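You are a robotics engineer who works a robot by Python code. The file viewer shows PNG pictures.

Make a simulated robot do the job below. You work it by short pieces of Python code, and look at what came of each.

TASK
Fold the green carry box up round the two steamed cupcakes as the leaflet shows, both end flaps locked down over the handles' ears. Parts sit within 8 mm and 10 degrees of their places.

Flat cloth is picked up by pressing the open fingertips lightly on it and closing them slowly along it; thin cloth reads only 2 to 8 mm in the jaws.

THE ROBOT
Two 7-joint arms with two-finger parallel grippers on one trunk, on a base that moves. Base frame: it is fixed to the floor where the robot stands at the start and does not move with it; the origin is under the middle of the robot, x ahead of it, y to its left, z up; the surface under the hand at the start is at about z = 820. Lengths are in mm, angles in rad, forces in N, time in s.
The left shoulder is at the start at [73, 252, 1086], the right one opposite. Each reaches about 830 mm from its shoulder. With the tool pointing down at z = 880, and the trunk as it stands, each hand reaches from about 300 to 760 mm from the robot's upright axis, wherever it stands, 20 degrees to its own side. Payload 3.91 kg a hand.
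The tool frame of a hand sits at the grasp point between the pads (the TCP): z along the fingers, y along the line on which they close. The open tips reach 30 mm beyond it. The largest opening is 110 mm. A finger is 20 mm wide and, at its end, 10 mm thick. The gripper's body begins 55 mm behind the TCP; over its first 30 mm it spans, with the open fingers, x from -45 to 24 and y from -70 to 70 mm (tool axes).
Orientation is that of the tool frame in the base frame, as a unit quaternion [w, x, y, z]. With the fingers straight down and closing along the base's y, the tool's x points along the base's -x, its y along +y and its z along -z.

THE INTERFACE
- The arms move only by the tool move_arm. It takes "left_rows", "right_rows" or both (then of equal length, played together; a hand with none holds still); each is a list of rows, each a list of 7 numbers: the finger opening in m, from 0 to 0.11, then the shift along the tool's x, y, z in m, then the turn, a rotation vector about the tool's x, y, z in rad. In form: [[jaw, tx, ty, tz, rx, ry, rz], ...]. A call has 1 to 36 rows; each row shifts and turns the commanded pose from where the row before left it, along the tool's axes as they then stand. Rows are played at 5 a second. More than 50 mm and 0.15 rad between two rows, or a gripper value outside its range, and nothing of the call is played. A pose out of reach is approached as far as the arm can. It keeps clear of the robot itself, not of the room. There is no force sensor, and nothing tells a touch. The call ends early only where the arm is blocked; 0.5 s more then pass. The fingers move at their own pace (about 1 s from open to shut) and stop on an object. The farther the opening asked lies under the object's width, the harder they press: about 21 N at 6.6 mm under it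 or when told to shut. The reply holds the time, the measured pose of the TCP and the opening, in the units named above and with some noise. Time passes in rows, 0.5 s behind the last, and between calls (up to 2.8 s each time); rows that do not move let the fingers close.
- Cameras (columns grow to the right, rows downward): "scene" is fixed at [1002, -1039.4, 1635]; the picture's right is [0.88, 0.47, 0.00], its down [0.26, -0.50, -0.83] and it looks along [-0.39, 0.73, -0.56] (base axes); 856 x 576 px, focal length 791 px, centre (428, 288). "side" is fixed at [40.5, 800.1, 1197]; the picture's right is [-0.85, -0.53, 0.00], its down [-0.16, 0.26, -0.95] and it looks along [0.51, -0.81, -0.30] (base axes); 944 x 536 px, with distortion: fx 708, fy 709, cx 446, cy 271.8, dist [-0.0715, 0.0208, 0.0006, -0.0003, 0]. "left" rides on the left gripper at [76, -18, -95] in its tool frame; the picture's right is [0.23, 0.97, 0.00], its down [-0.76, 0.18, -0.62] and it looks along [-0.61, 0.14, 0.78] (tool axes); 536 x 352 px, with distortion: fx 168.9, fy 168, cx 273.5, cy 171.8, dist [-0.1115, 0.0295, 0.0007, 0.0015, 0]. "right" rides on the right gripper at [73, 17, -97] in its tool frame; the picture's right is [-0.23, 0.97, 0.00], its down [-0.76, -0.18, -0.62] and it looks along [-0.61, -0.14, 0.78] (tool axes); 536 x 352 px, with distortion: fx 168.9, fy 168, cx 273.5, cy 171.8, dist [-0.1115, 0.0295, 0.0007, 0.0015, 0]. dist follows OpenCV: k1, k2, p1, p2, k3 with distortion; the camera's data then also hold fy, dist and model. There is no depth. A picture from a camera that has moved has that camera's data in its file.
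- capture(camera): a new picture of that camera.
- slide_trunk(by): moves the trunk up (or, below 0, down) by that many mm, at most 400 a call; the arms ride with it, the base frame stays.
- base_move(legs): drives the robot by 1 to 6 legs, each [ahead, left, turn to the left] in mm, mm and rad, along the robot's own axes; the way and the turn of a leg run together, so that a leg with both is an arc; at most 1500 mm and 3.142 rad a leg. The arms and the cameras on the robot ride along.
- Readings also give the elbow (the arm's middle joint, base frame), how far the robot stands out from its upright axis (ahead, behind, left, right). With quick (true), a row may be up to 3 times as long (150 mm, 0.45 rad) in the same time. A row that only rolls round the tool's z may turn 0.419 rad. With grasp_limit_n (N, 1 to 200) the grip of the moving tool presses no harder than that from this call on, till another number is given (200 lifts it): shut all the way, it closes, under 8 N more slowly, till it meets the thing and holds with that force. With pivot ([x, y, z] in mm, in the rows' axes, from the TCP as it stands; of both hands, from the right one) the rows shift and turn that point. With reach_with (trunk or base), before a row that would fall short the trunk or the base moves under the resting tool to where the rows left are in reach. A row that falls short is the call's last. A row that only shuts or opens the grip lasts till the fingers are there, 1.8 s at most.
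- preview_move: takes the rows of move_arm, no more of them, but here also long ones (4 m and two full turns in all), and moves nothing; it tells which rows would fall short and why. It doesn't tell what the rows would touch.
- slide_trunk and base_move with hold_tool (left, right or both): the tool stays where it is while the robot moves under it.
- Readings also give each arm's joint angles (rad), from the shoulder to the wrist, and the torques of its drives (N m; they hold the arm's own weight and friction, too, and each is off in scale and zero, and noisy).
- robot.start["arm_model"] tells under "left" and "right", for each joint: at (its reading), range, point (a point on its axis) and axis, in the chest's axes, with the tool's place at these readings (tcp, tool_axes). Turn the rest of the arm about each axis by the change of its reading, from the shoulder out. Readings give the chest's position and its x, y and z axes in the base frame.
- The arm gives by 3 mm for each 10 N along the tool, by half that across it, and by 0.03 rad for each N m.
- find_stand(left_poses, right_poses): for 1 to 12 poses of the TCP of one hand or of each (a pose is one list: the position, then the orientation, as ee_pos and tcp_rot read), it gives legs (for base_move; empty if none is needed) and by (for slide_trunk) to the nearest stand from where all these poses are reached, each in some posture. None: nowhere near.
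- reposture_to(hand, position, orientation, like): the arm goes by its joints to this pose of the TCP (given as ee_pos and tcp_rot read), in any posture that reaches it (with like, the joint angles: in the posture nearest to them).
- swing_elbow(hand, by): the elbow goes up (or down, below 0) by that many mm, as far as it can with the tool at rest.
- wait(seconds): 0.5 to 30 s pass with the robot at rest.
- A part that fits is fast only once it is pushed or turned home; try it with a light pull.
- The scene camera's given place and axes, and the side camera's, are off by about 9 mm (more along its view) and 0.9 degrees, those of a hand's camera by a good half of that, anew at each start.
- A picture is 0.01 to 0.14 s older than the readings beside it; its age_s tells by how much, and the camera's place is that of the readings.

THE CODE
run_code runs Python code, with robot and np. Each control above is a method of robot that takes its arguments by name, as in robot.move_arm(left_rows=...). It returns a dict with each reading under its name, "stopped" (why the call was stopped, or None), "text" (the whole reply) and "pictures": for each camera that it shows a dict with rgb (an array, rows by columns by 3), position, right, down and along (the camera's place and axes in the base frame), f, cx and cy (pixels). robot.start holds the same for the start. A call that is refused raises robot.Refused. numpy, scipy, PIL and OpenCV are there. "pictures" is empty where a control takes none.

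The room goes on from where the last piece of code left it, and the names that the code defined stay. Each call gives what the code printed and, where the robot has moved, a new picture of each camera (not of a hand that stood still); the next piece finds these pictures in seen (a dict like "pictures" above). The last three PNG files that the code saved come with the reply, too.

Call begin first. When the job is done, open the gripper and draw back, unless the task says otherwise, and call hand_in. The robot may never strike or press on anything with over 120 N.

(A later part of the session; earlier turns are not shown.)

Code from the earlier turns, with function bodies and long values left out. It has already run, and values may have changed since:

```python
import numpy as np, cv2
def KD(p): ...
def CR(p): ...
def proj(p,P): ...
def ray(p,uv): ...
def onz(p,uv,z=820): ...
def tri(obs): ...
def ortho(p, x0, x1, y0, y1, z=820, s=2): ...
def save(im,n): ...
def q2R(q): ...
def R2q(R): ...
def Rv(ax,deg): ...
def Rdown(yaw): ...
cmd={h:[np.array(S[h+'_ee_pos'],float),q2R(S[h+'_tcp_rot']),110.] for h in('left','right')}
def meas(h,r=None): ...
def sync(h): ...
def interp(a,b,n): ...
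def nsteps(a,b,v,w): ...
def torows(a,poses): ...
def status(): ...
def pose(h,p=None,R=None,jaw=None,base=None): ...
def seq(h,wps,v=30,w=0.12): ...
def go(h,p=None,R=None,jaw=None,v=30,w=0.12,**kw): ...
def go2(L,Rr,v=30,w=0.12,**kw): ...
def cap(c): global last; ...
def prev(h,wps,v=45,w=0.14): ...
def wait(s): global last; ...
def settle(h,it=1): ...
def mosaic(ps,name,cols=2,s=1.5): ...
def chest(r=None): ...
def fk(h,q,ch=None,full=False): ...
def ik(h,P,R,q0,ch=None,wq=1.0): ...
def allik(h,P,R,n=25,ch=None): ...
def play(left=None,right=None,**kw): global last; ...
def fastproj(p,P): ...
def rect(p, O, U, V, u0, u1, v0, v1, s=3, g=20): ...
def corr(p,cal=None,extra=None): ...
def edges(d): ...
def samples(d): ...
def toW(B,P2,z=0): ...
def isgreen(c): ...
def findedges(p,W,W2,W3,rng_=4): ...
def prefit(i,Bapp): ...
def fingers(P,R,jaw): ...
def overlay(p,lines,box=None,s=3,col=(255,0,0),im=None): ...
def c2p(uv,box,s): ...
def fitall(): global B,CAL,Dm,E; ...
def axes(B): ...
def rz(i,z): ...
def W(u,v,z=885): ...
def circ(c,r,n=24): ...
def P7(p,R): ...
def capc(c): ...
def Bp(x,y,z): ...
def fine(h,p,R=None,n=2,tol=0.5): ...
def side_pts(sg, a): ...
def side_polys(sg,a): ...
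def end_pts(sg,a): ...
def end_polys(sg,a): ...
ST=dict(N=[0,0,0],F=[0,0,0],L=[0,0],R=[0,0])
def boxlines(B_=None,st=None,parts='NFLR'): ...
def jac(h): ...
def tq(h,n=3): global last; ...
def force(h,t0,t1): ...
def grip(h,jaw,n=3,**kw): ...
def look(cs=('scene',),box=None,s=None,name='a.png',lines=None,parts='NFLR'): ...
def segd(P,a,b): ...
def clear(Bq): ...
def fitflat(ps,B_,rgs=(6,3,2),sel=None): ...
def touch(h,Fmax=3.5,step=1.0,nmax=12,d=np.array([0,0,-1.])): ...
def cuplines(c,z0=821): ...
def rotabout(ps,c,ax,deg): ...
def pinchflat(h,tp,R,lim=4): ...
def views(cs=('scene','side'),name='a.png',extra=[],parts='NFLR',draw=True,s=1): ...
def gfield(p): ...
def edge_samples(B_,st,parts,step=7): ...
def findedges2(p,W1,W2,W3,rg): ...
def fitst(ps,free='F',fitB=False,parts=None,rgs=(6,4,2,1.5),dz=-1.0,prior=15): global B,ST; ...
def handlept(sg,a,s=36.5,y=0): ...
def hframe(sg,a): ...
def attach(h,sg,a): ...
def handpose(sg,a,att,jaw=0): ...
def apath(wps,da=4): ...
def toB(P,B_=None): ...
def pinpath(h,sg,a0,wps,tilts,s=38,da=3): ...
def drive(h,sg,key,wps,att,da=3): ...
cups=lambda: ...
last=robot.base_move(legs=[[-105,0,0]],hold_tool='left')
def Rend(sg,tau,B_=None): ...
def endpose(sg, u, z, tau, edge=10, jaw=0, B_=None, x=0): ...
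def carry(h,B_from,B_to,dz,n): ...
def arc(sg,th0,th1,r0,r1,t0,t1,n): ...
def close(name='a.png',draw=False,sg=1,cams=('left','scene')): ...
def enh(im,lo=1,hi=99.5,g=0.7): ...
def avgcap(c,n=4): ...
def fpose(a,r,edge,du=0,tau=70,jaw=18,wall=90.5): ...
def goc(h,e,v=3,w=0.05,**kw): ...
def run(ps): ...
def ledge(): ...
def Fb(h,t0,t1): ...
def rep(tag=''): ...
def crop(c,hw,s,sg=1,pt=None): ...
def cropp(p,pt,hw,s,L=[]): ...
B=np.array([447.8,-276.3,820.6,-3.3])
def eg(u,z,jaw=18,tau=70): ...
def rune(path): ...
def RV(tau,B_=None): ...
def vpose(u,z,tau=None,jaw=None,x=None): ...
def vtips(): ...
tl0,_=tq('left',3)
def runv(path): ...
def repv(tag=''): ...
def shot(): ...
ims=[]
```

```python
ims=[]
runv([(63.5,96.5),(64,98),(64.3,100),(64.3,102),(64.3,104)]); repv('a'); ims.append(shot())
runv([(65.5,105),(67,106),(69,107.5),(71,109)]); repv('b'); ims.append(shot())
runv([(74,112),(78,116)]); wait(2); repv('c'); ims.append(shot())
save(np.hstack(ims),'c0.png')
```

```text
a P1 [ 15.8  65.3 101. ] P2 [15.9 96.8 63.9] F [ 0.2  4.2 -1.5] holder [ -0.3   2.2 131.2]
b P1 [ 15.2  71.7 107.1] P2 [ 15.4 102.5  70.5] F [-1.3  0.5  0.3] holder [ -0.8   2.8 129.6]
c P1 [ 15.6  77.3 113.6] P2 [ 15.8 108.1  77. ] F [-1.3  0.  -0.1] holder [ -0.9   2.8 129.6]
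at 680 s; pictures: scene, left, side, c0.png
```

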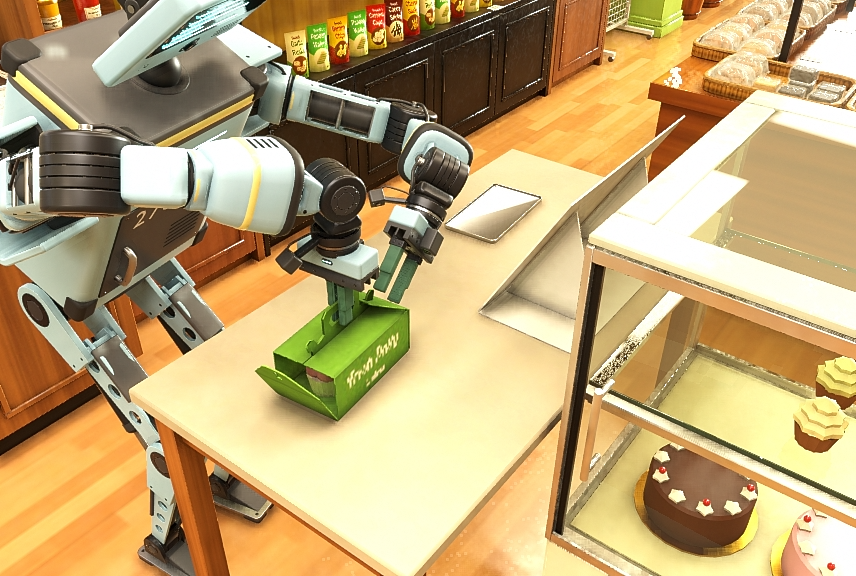

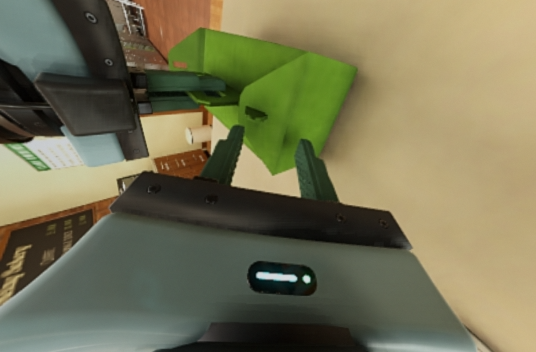

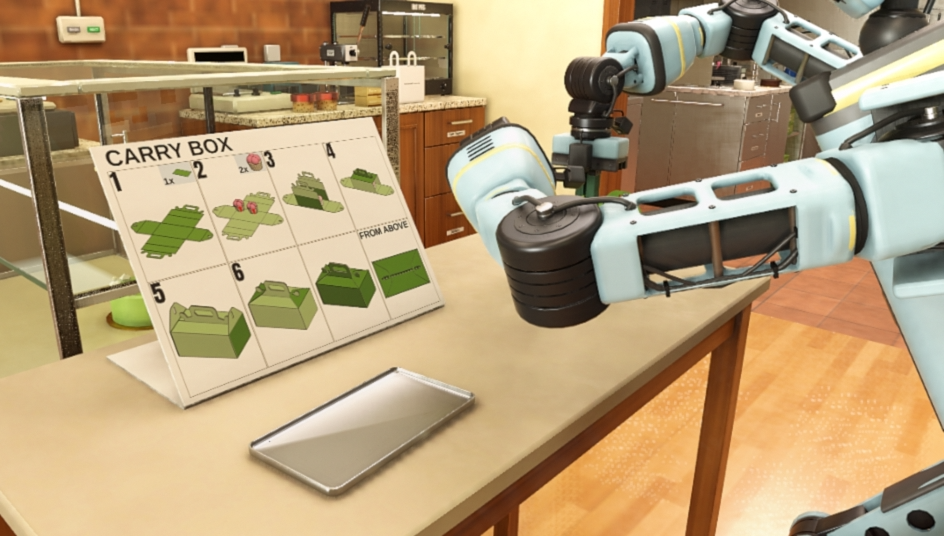

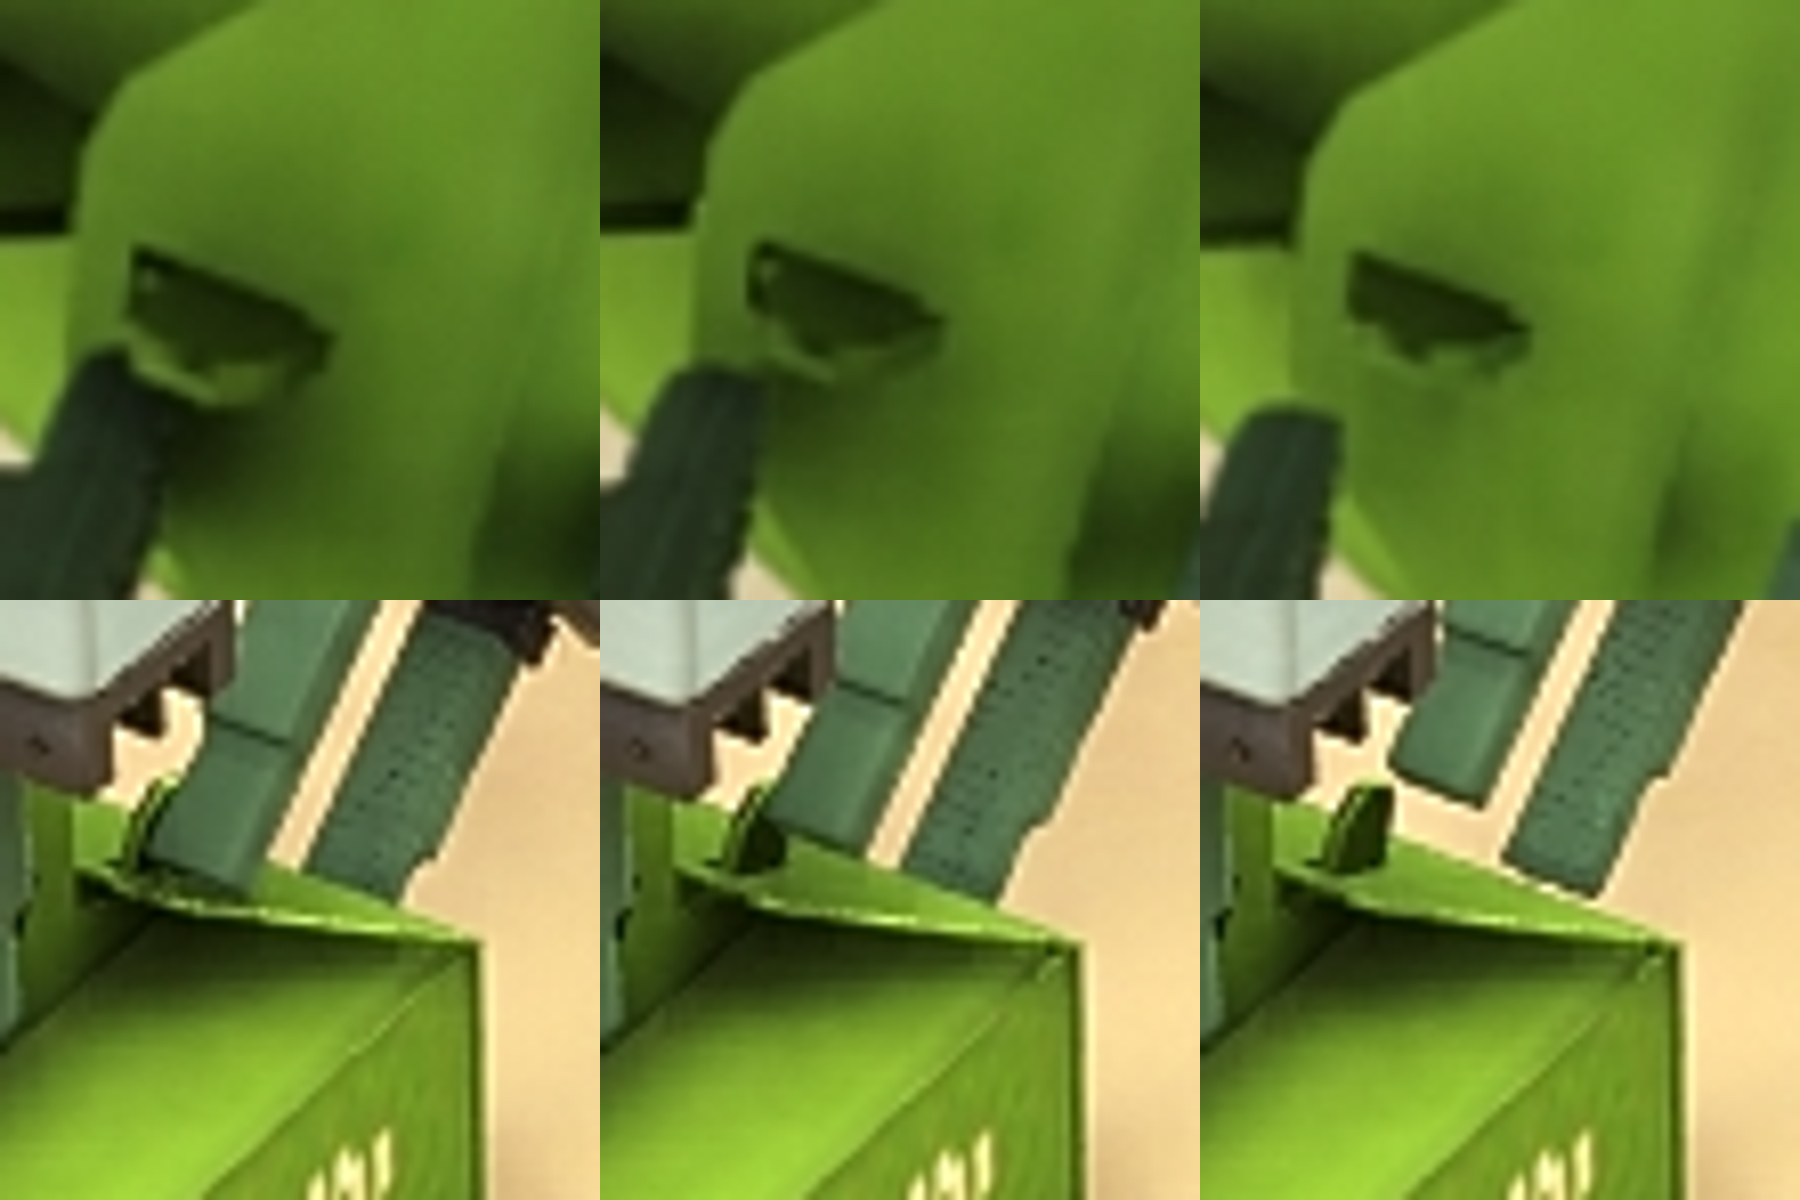

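```python
v=vpose(110,140); go('left',v[0],v[1],v=10)
a0=avgcap('scene',3); wait(15); a1=avgcap('scene',3); pl=avgcap('left',3)
ST['L']=[89.5,152]; B[:2]=[448.2,-275.6]
L=boxlines(parts='NFL')
save(np.vstack([np.hstack([cropp(a0,Bp(25,85,85),44,10),cropp(a1,Bp(25,85,85),44,10)]),np.hstack([cropp(pl,Bp(0,80,80),88,5,L),cropp(a1,Bp(25,85,85),44,10,L)])]),'c0.png')
v=vpose(250,170); go('left',v[0],v[1],v=20); status()
```

```text
left pos [480.   13.  991.5] err [-0.3  1.6  0. ] rot err [0.1 0.2 0. ] jaw 47.9 q [1.82, 0.83, -1.06, 1.54, -1.06, 1.35, -2.54] elbow [231.3, 309.6, 1036.7]
right pos [ 447.1 -273.4  950. ] err [ 0.5  1.6 -2.1] rot err [-0.   0.2 -0.1] jaw 3.4 q [2.61, 0.37, -2.11, 1.64, -1.1, 1.23, 2.69] elbow [281.5, -518.2, 1231.3]
t 698.5 trunk [-352.0, 162.0] base [-76.6, -168.3, -0.001]
at 699 s; pictures: scene, left, side, c0.png
```

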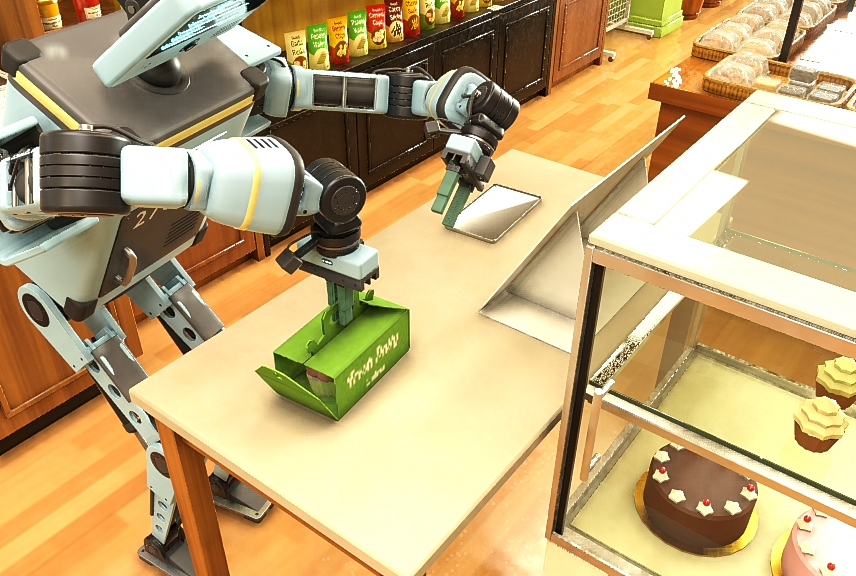

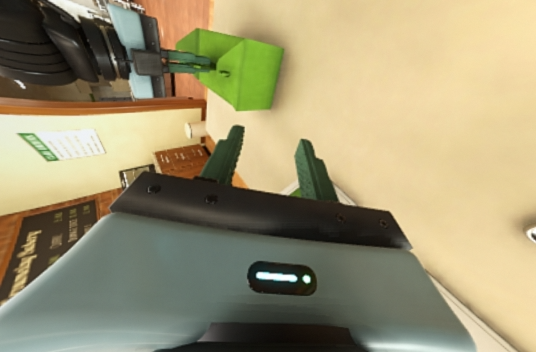

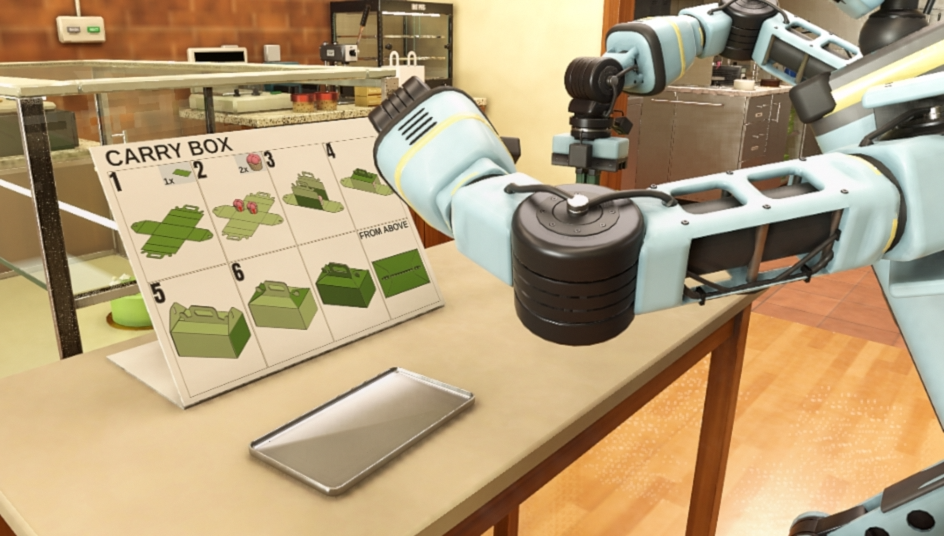

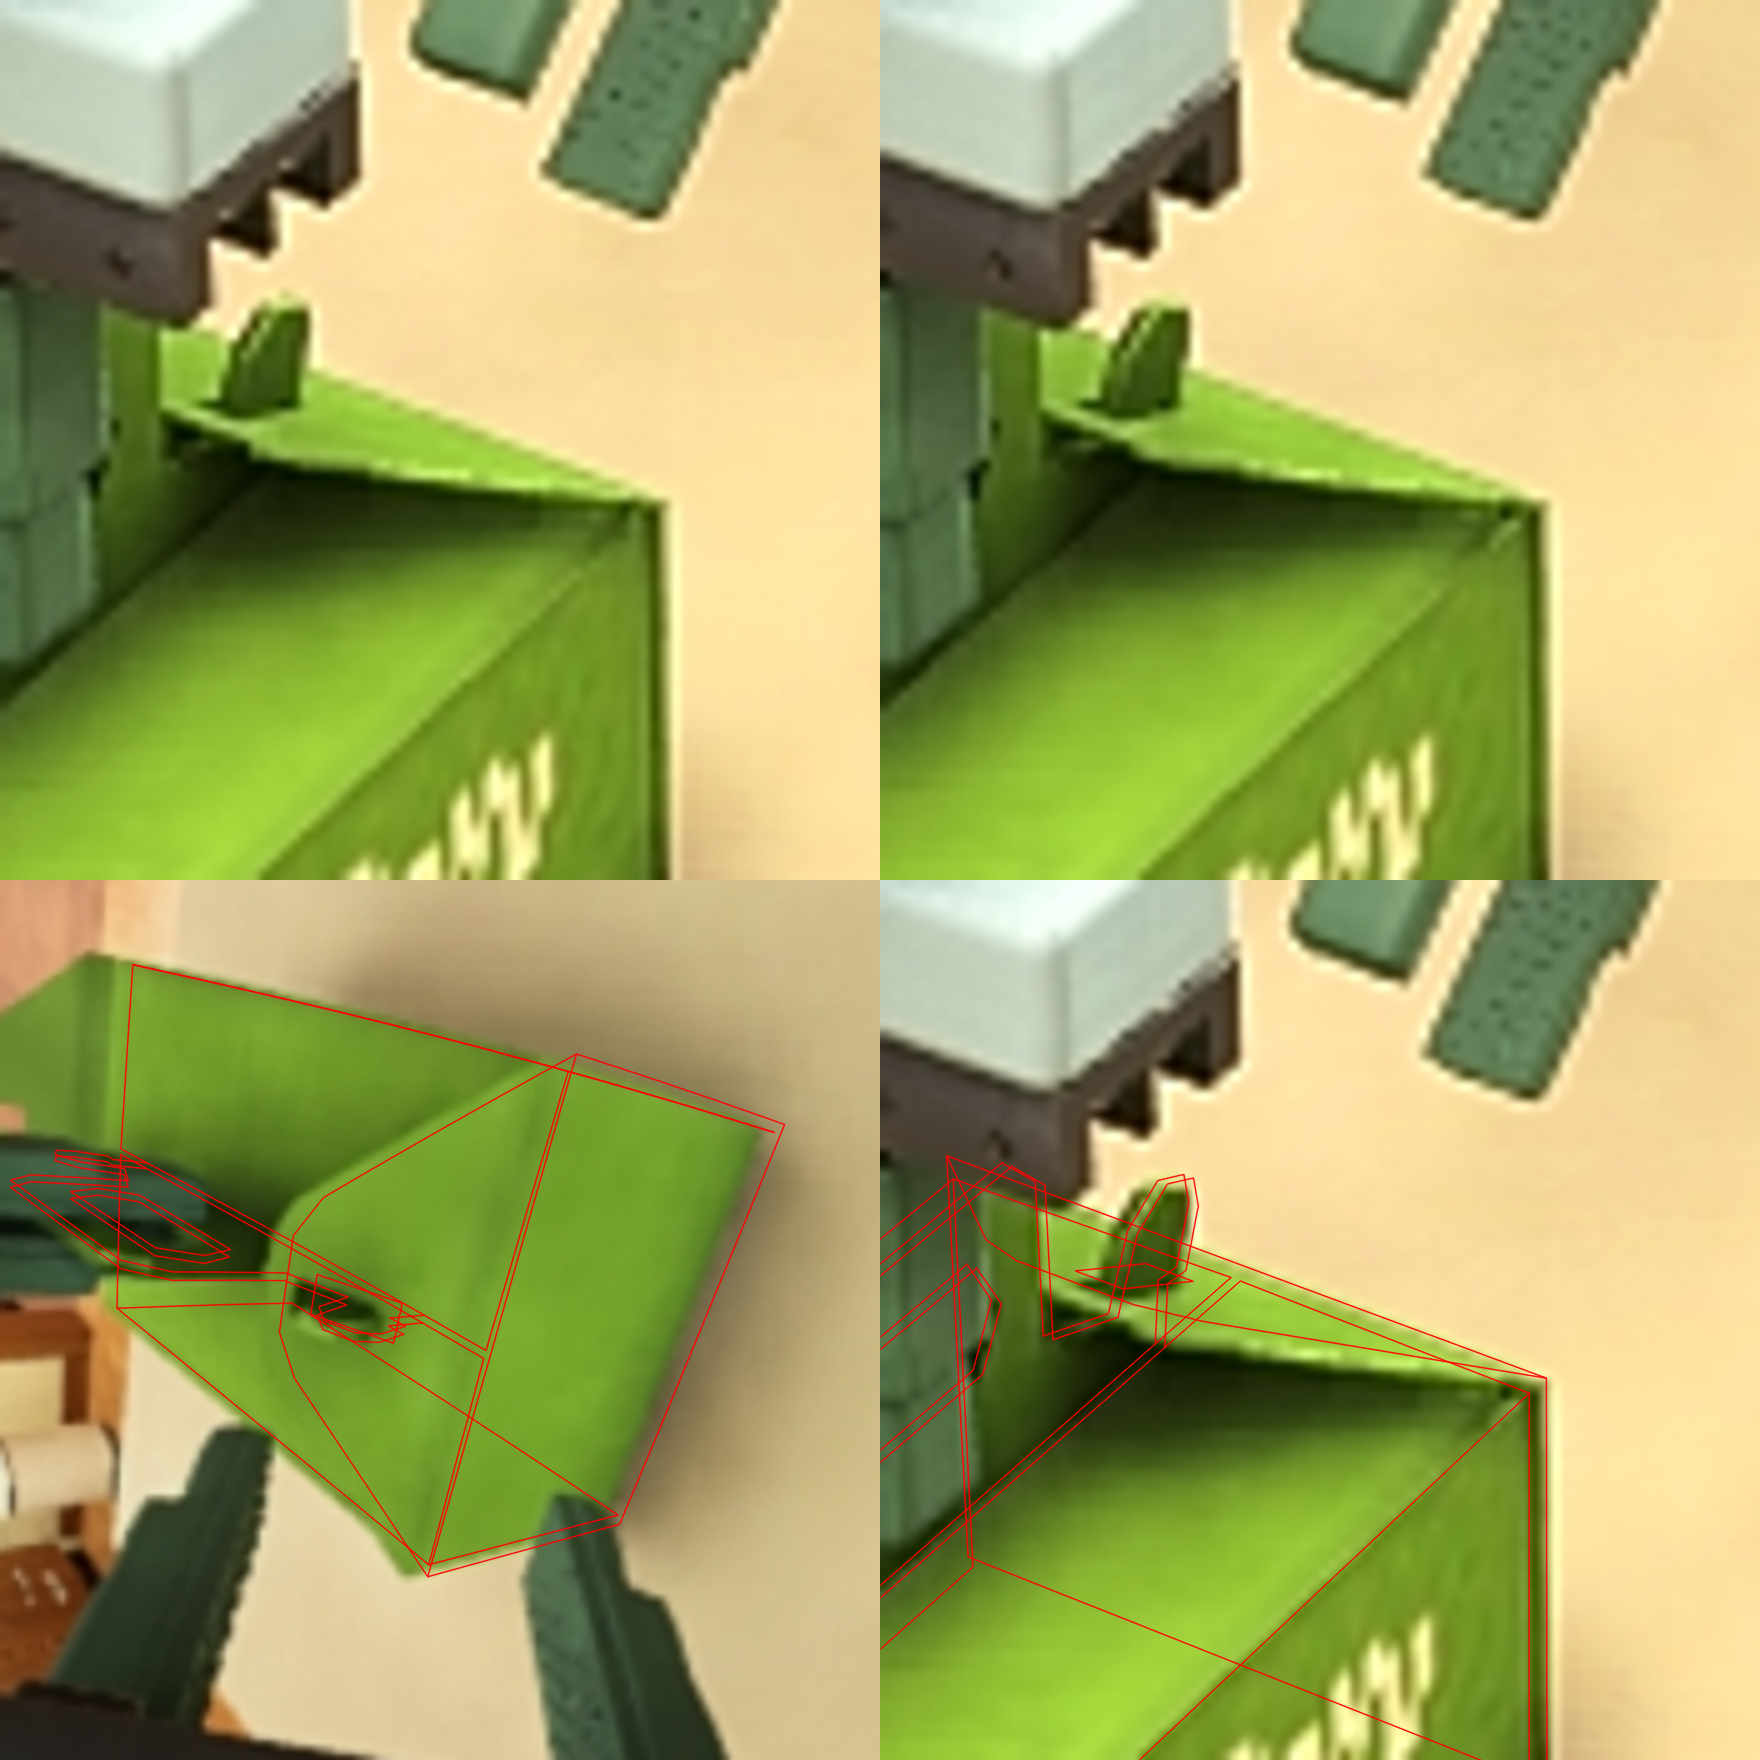

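```python
Bs=B.copy(); Bs[:2]=[448.0,-276.5]
RH1=cmd['right'][1].copy(); cH1=cmd['right'][0].copy()
carry('right',Bs,Bs+[0,0,0,90],0,30); wait(0.5); status()
im1=cropp(capc('scene'),Bp(0,0,60),150,3)
print(last['right_opening'])
save(np.hstack([im1,cv2.resize(capc('right')['rgb'][:300,118:418],(900,900),interpolation=cv2.INTER_CUBIC)]),'c0.png')
```

```text
left pos [480.   12.7 991.7] err [-0.3  1.3  0.2] rot err [ 0.2  0.2 -0.1] jaw 47.9 q [1.82, 0.83, -1.06, 1.54, -1.06, 1.35, -2.54] elbow [233.1, 310.1, 1034.8]
right pos [ 446.8 -277.1  949.8] err [ 0.3  0.8 -2.3] rot err [-0.   0.2  0. ] jaw 3.4 q [2.49, 0.43, -1.94, 1.65, -1.23, 1.35, 1.17] elbow [289.6, -535.4, 1197.9]
t 705.1 trunk [-352.0, 162.0] base [-76.6, -168.4, -0.001]
3.4
at 705 s; pictures: scene, right, side, c0.png
```

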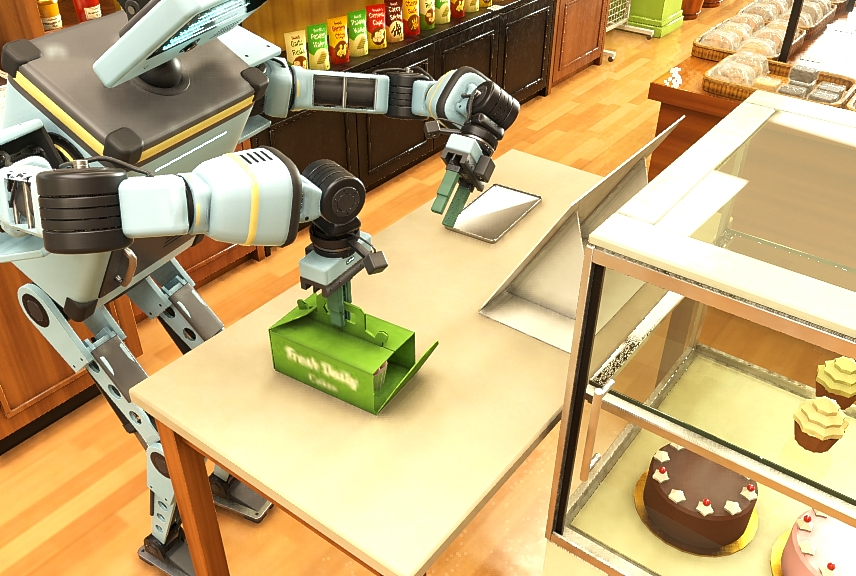

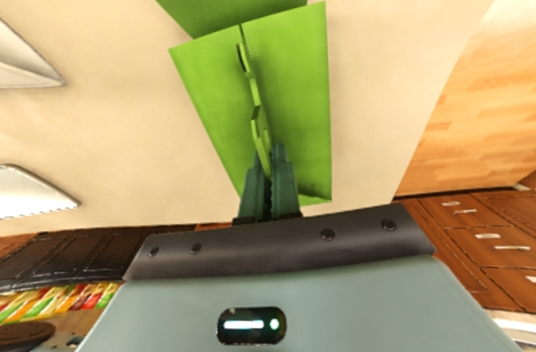

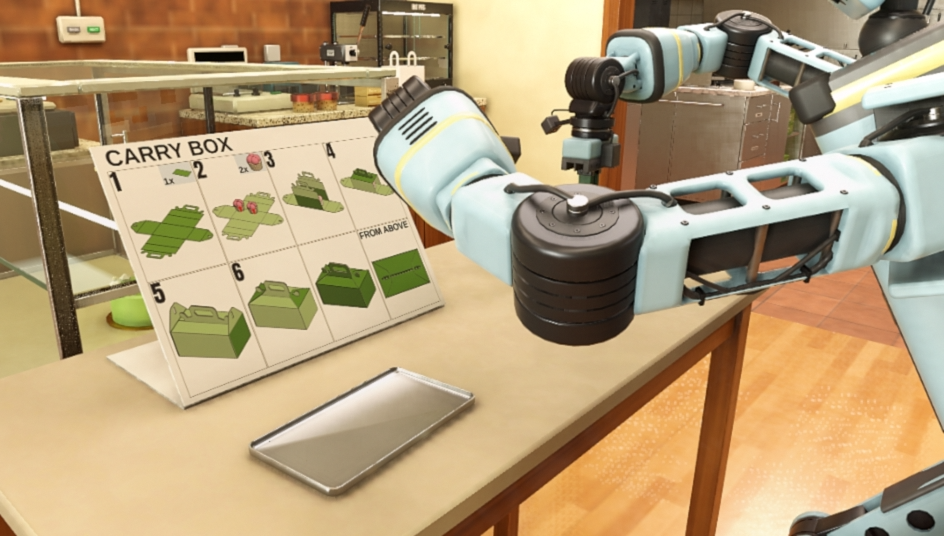

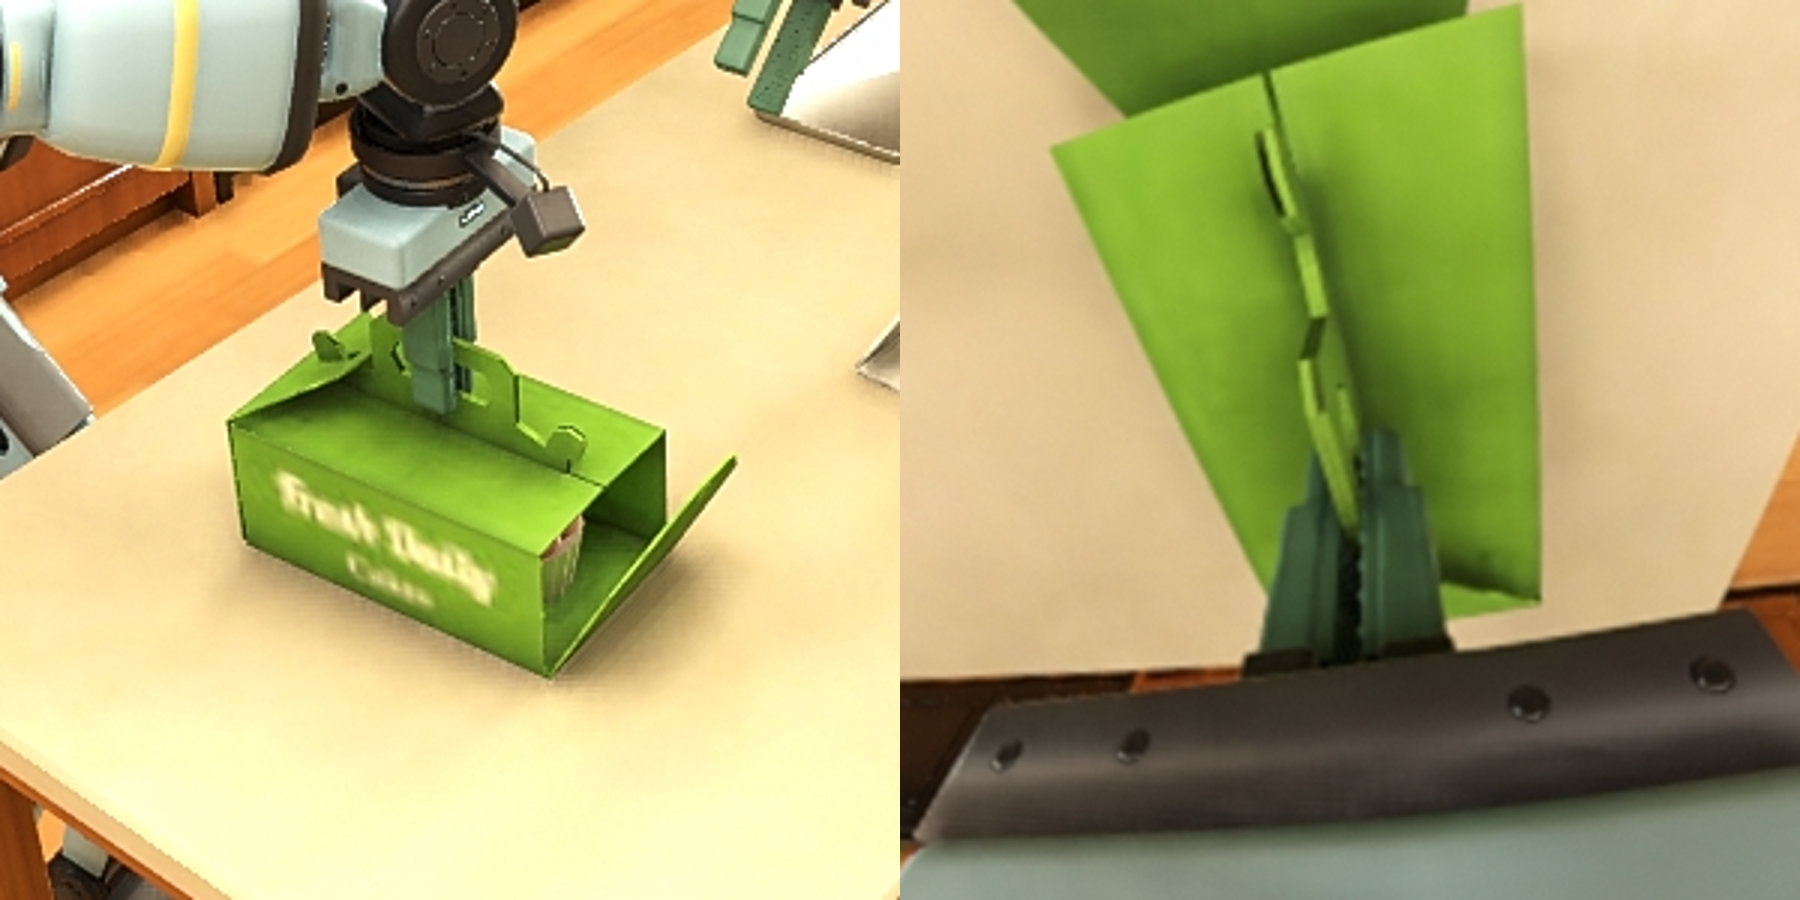

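```python
B=Bs+[0,0,0,90]; ex,ey=axes(B)
ps=avgcap('scene',6); ST['L']=[89.5,155]; L=boxlines()+cups()
top=np.hstack([cropp(ps,Bp(0,70,92),44,10),cropp(ps,Bp(0,70,92),44,10,L)])
bot=np.hstack([cropp(ps,Bp(0,-75,55),55,8),cropp(ps,Bp(0,-75,55),55,8,L)])
save(np.vstack([top,bot]),'c0.png')
carry('right',Bs+[0,0,0,90],Bs+[0,0,0,180],0,30); wait(0.5); status()
B=Bs.copy(); ex,ey=axes(B); ST['L'],ST['R']=ST['R'],ST['L']
ps=avgcap('scene',6); L=boxlines()
save(np.hstack([cropp(ps,Bp(0,0,60),112,4),cropp(ps,Bp(0,0,60),112,4,L)]),'c1.png')
```

```text
left pos [480.   12.7 991.7] err [-0.3  1.3  0.2] rot err [ 0.2  0.2 -0.1] jaw 47.9 q [1.82, 0.83, -1.06, 1.54, -1.06, 1.35, -2.54] elbow [234.1, 307.2, 1033.9]
right pos [ 449.4 -276.8  951. ] err [-0.   1.2 -1.1] rot err [ 0.1 -0.1  0.4] jaw 3.4 q [2.4, 0.45, -1.8, 1.64, -1.32, 1.45, -0.39] elbow [294.7, -543.7, 1170.2]
t 712.0 trunk [-352.0, 162.0] base [-76.6, -168.4, -0.001]
at 712 s; pictures: scene, right, side, c0.png, c1.png
```

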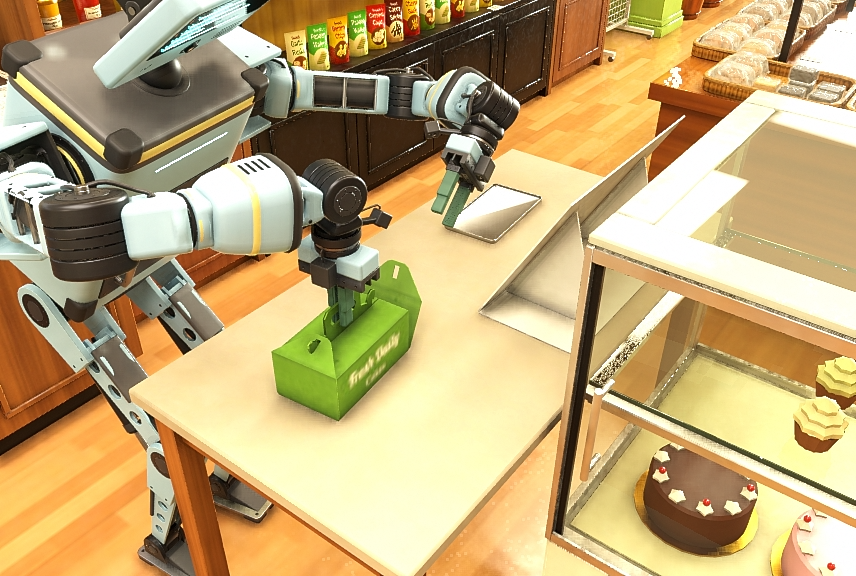

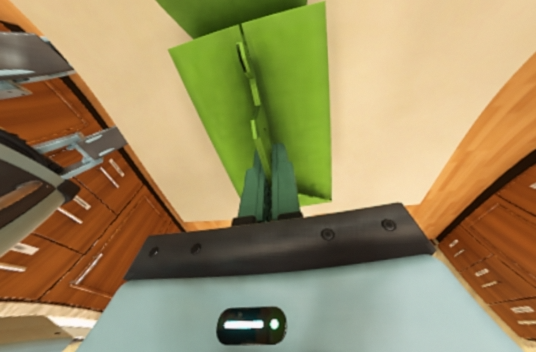

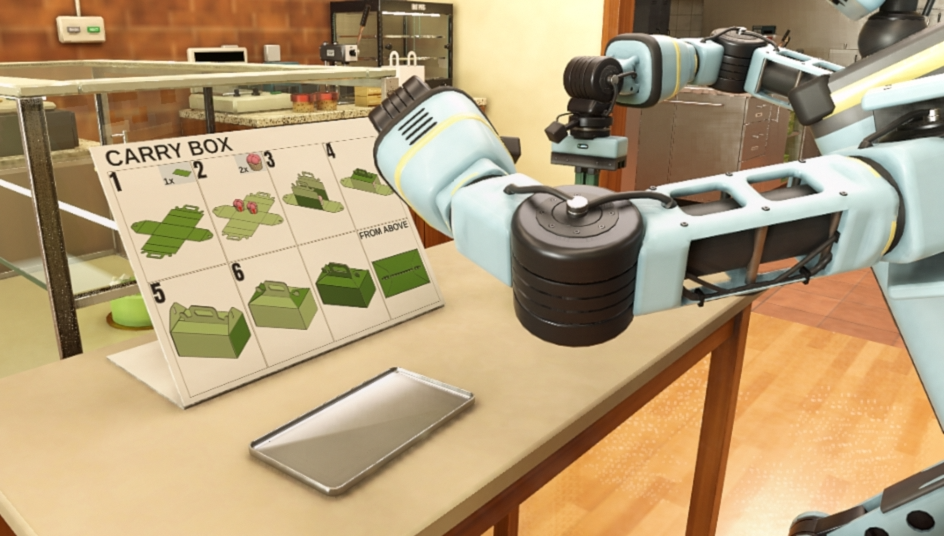

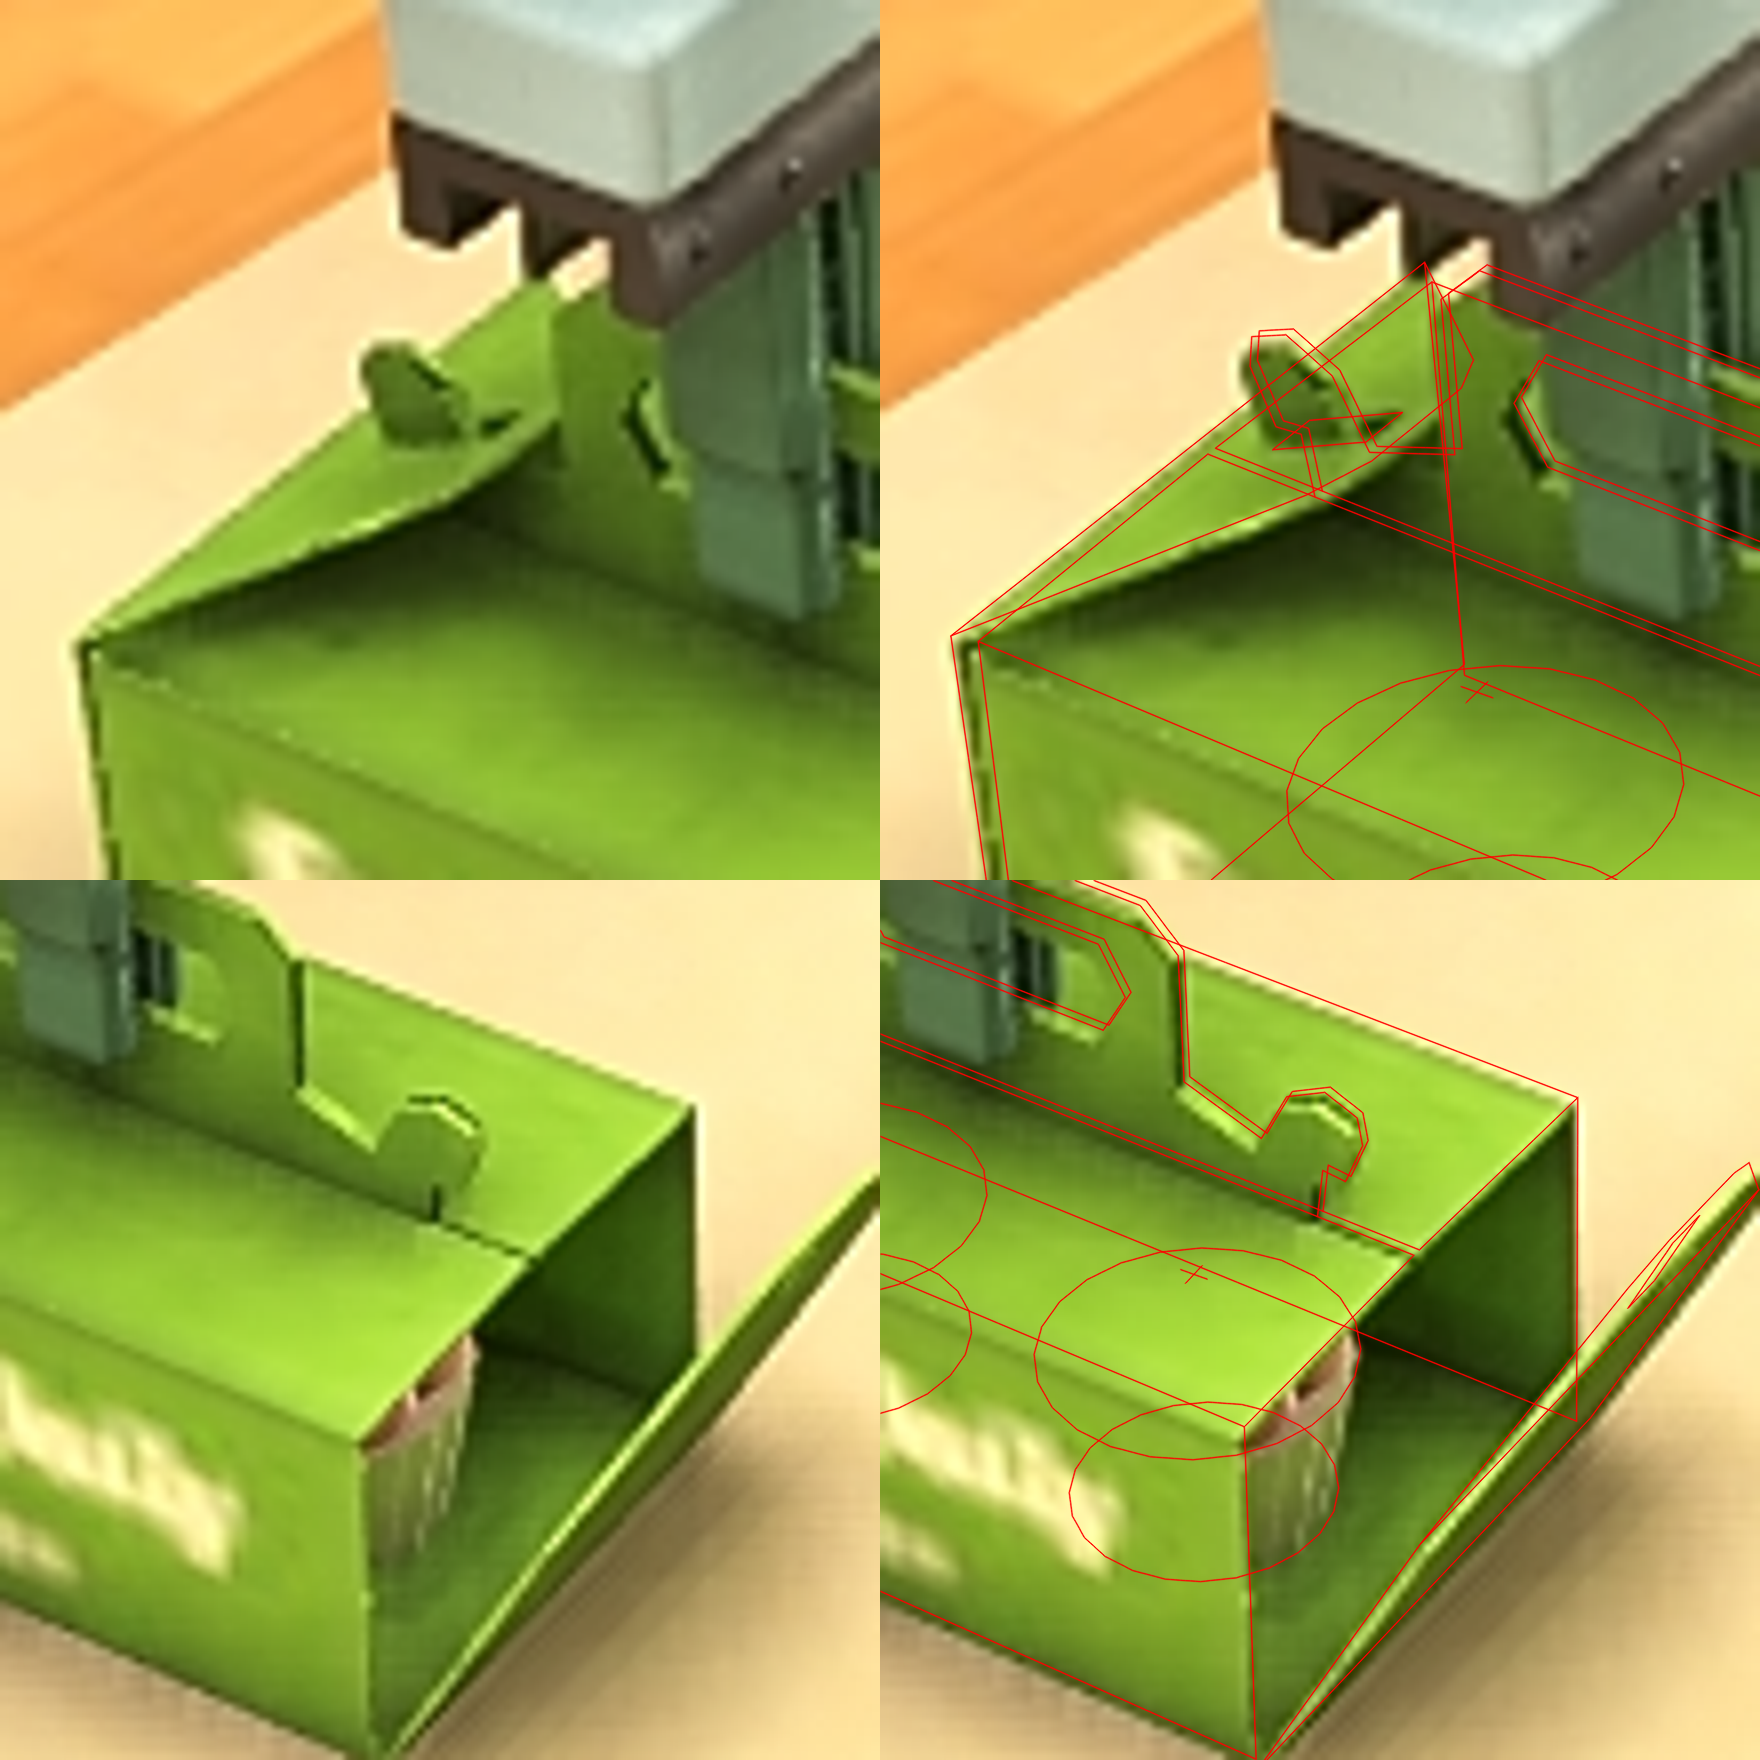

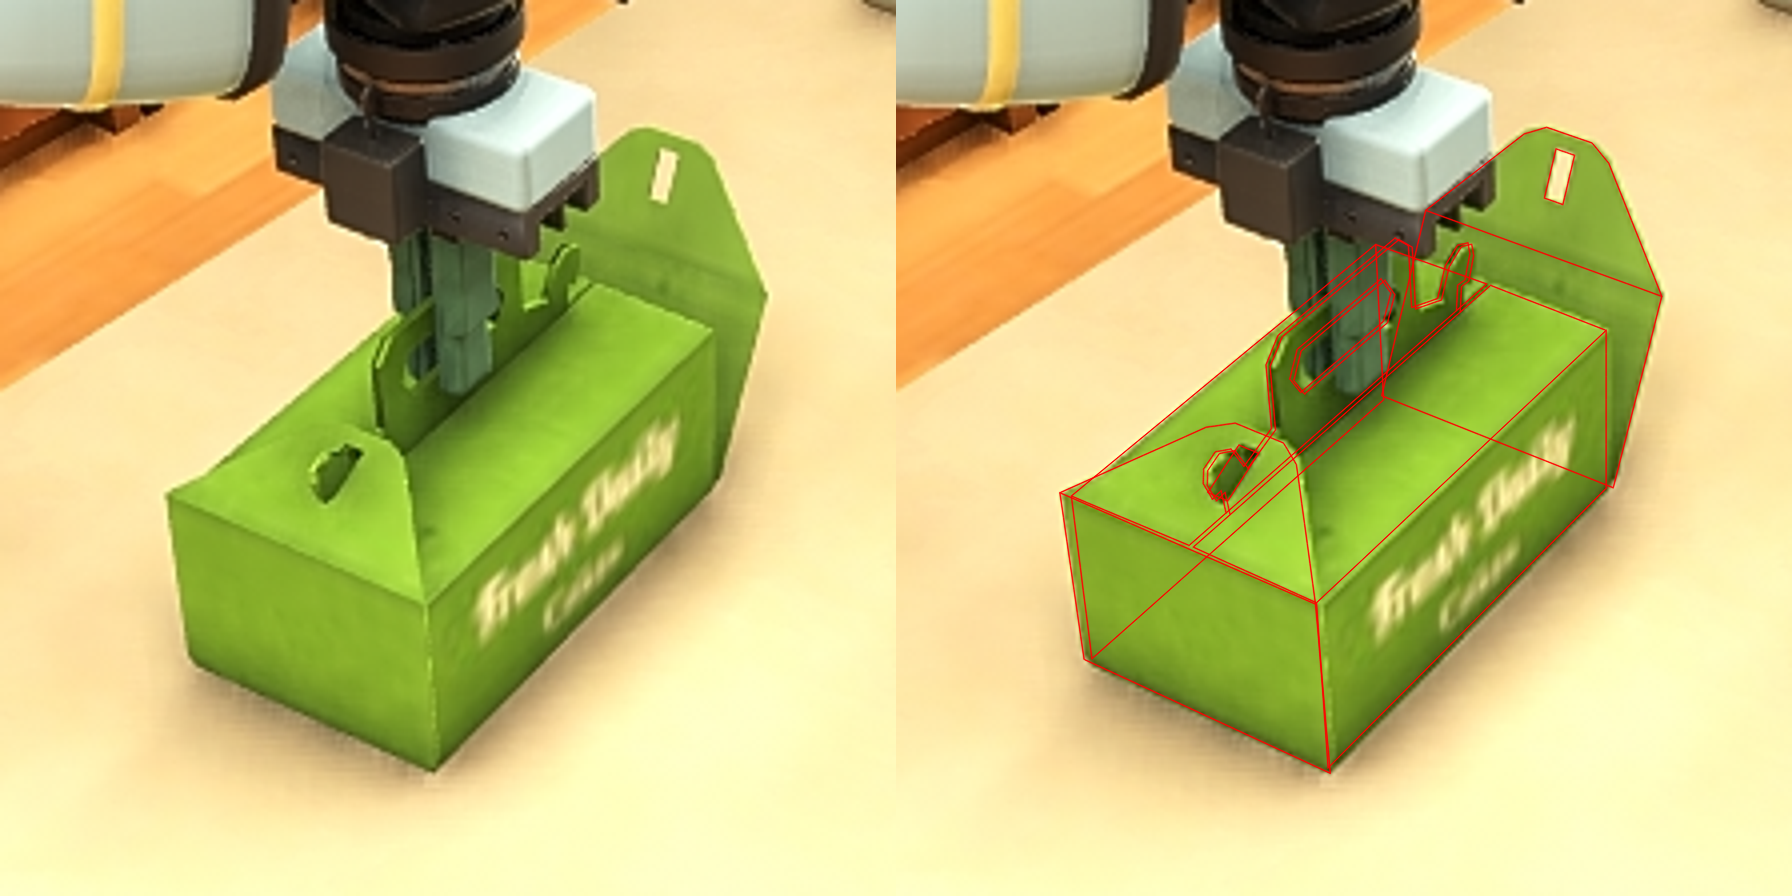

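```python
cH2=cmd['right'][0].copy(); RH2=cmd['right'][1].copy()
grip('right',8,3,grasp_limit_n=200); grip('right',22,3); wait(1)
i0=cropp(avgcap('scene',3),Bp(0,-20,80),90,5)
go('right',cH2+[0,0,70],v=8); wait(3)
i1=cropp(avgcap('scene',3),Bp(0,-20,80),90,5)
save(np.hstack([i0,i1]),'c0.png'); status()
```

```text
left pos [480.   12.7 991.7] err [-0.3  1.3  0.2] rot err [ 0.2  0.2 -0.1] jaw 47.9 q [1.82, 0.83, -1.06, 1.54, -1.06, 1.35, -2.54] elbow [234.1, 307.2, 1033.9]
right pos [ 449.  -278.6 1021.8] err [-0.4 -0.6 -0.3] rot err [ 0.1 -0.1  0.4] jaw 21.9 q [2.48, 0.44, -1.73, 1.57, -1.23, 1.58, -0.42] elbow [287.6, -541.2, 1197.9]
t 720.4 trunk [-352.0, 162.0] base [-76.6, -168.4, -0.001]
at 720 s; pictures: scene, right, side, c0.png
```

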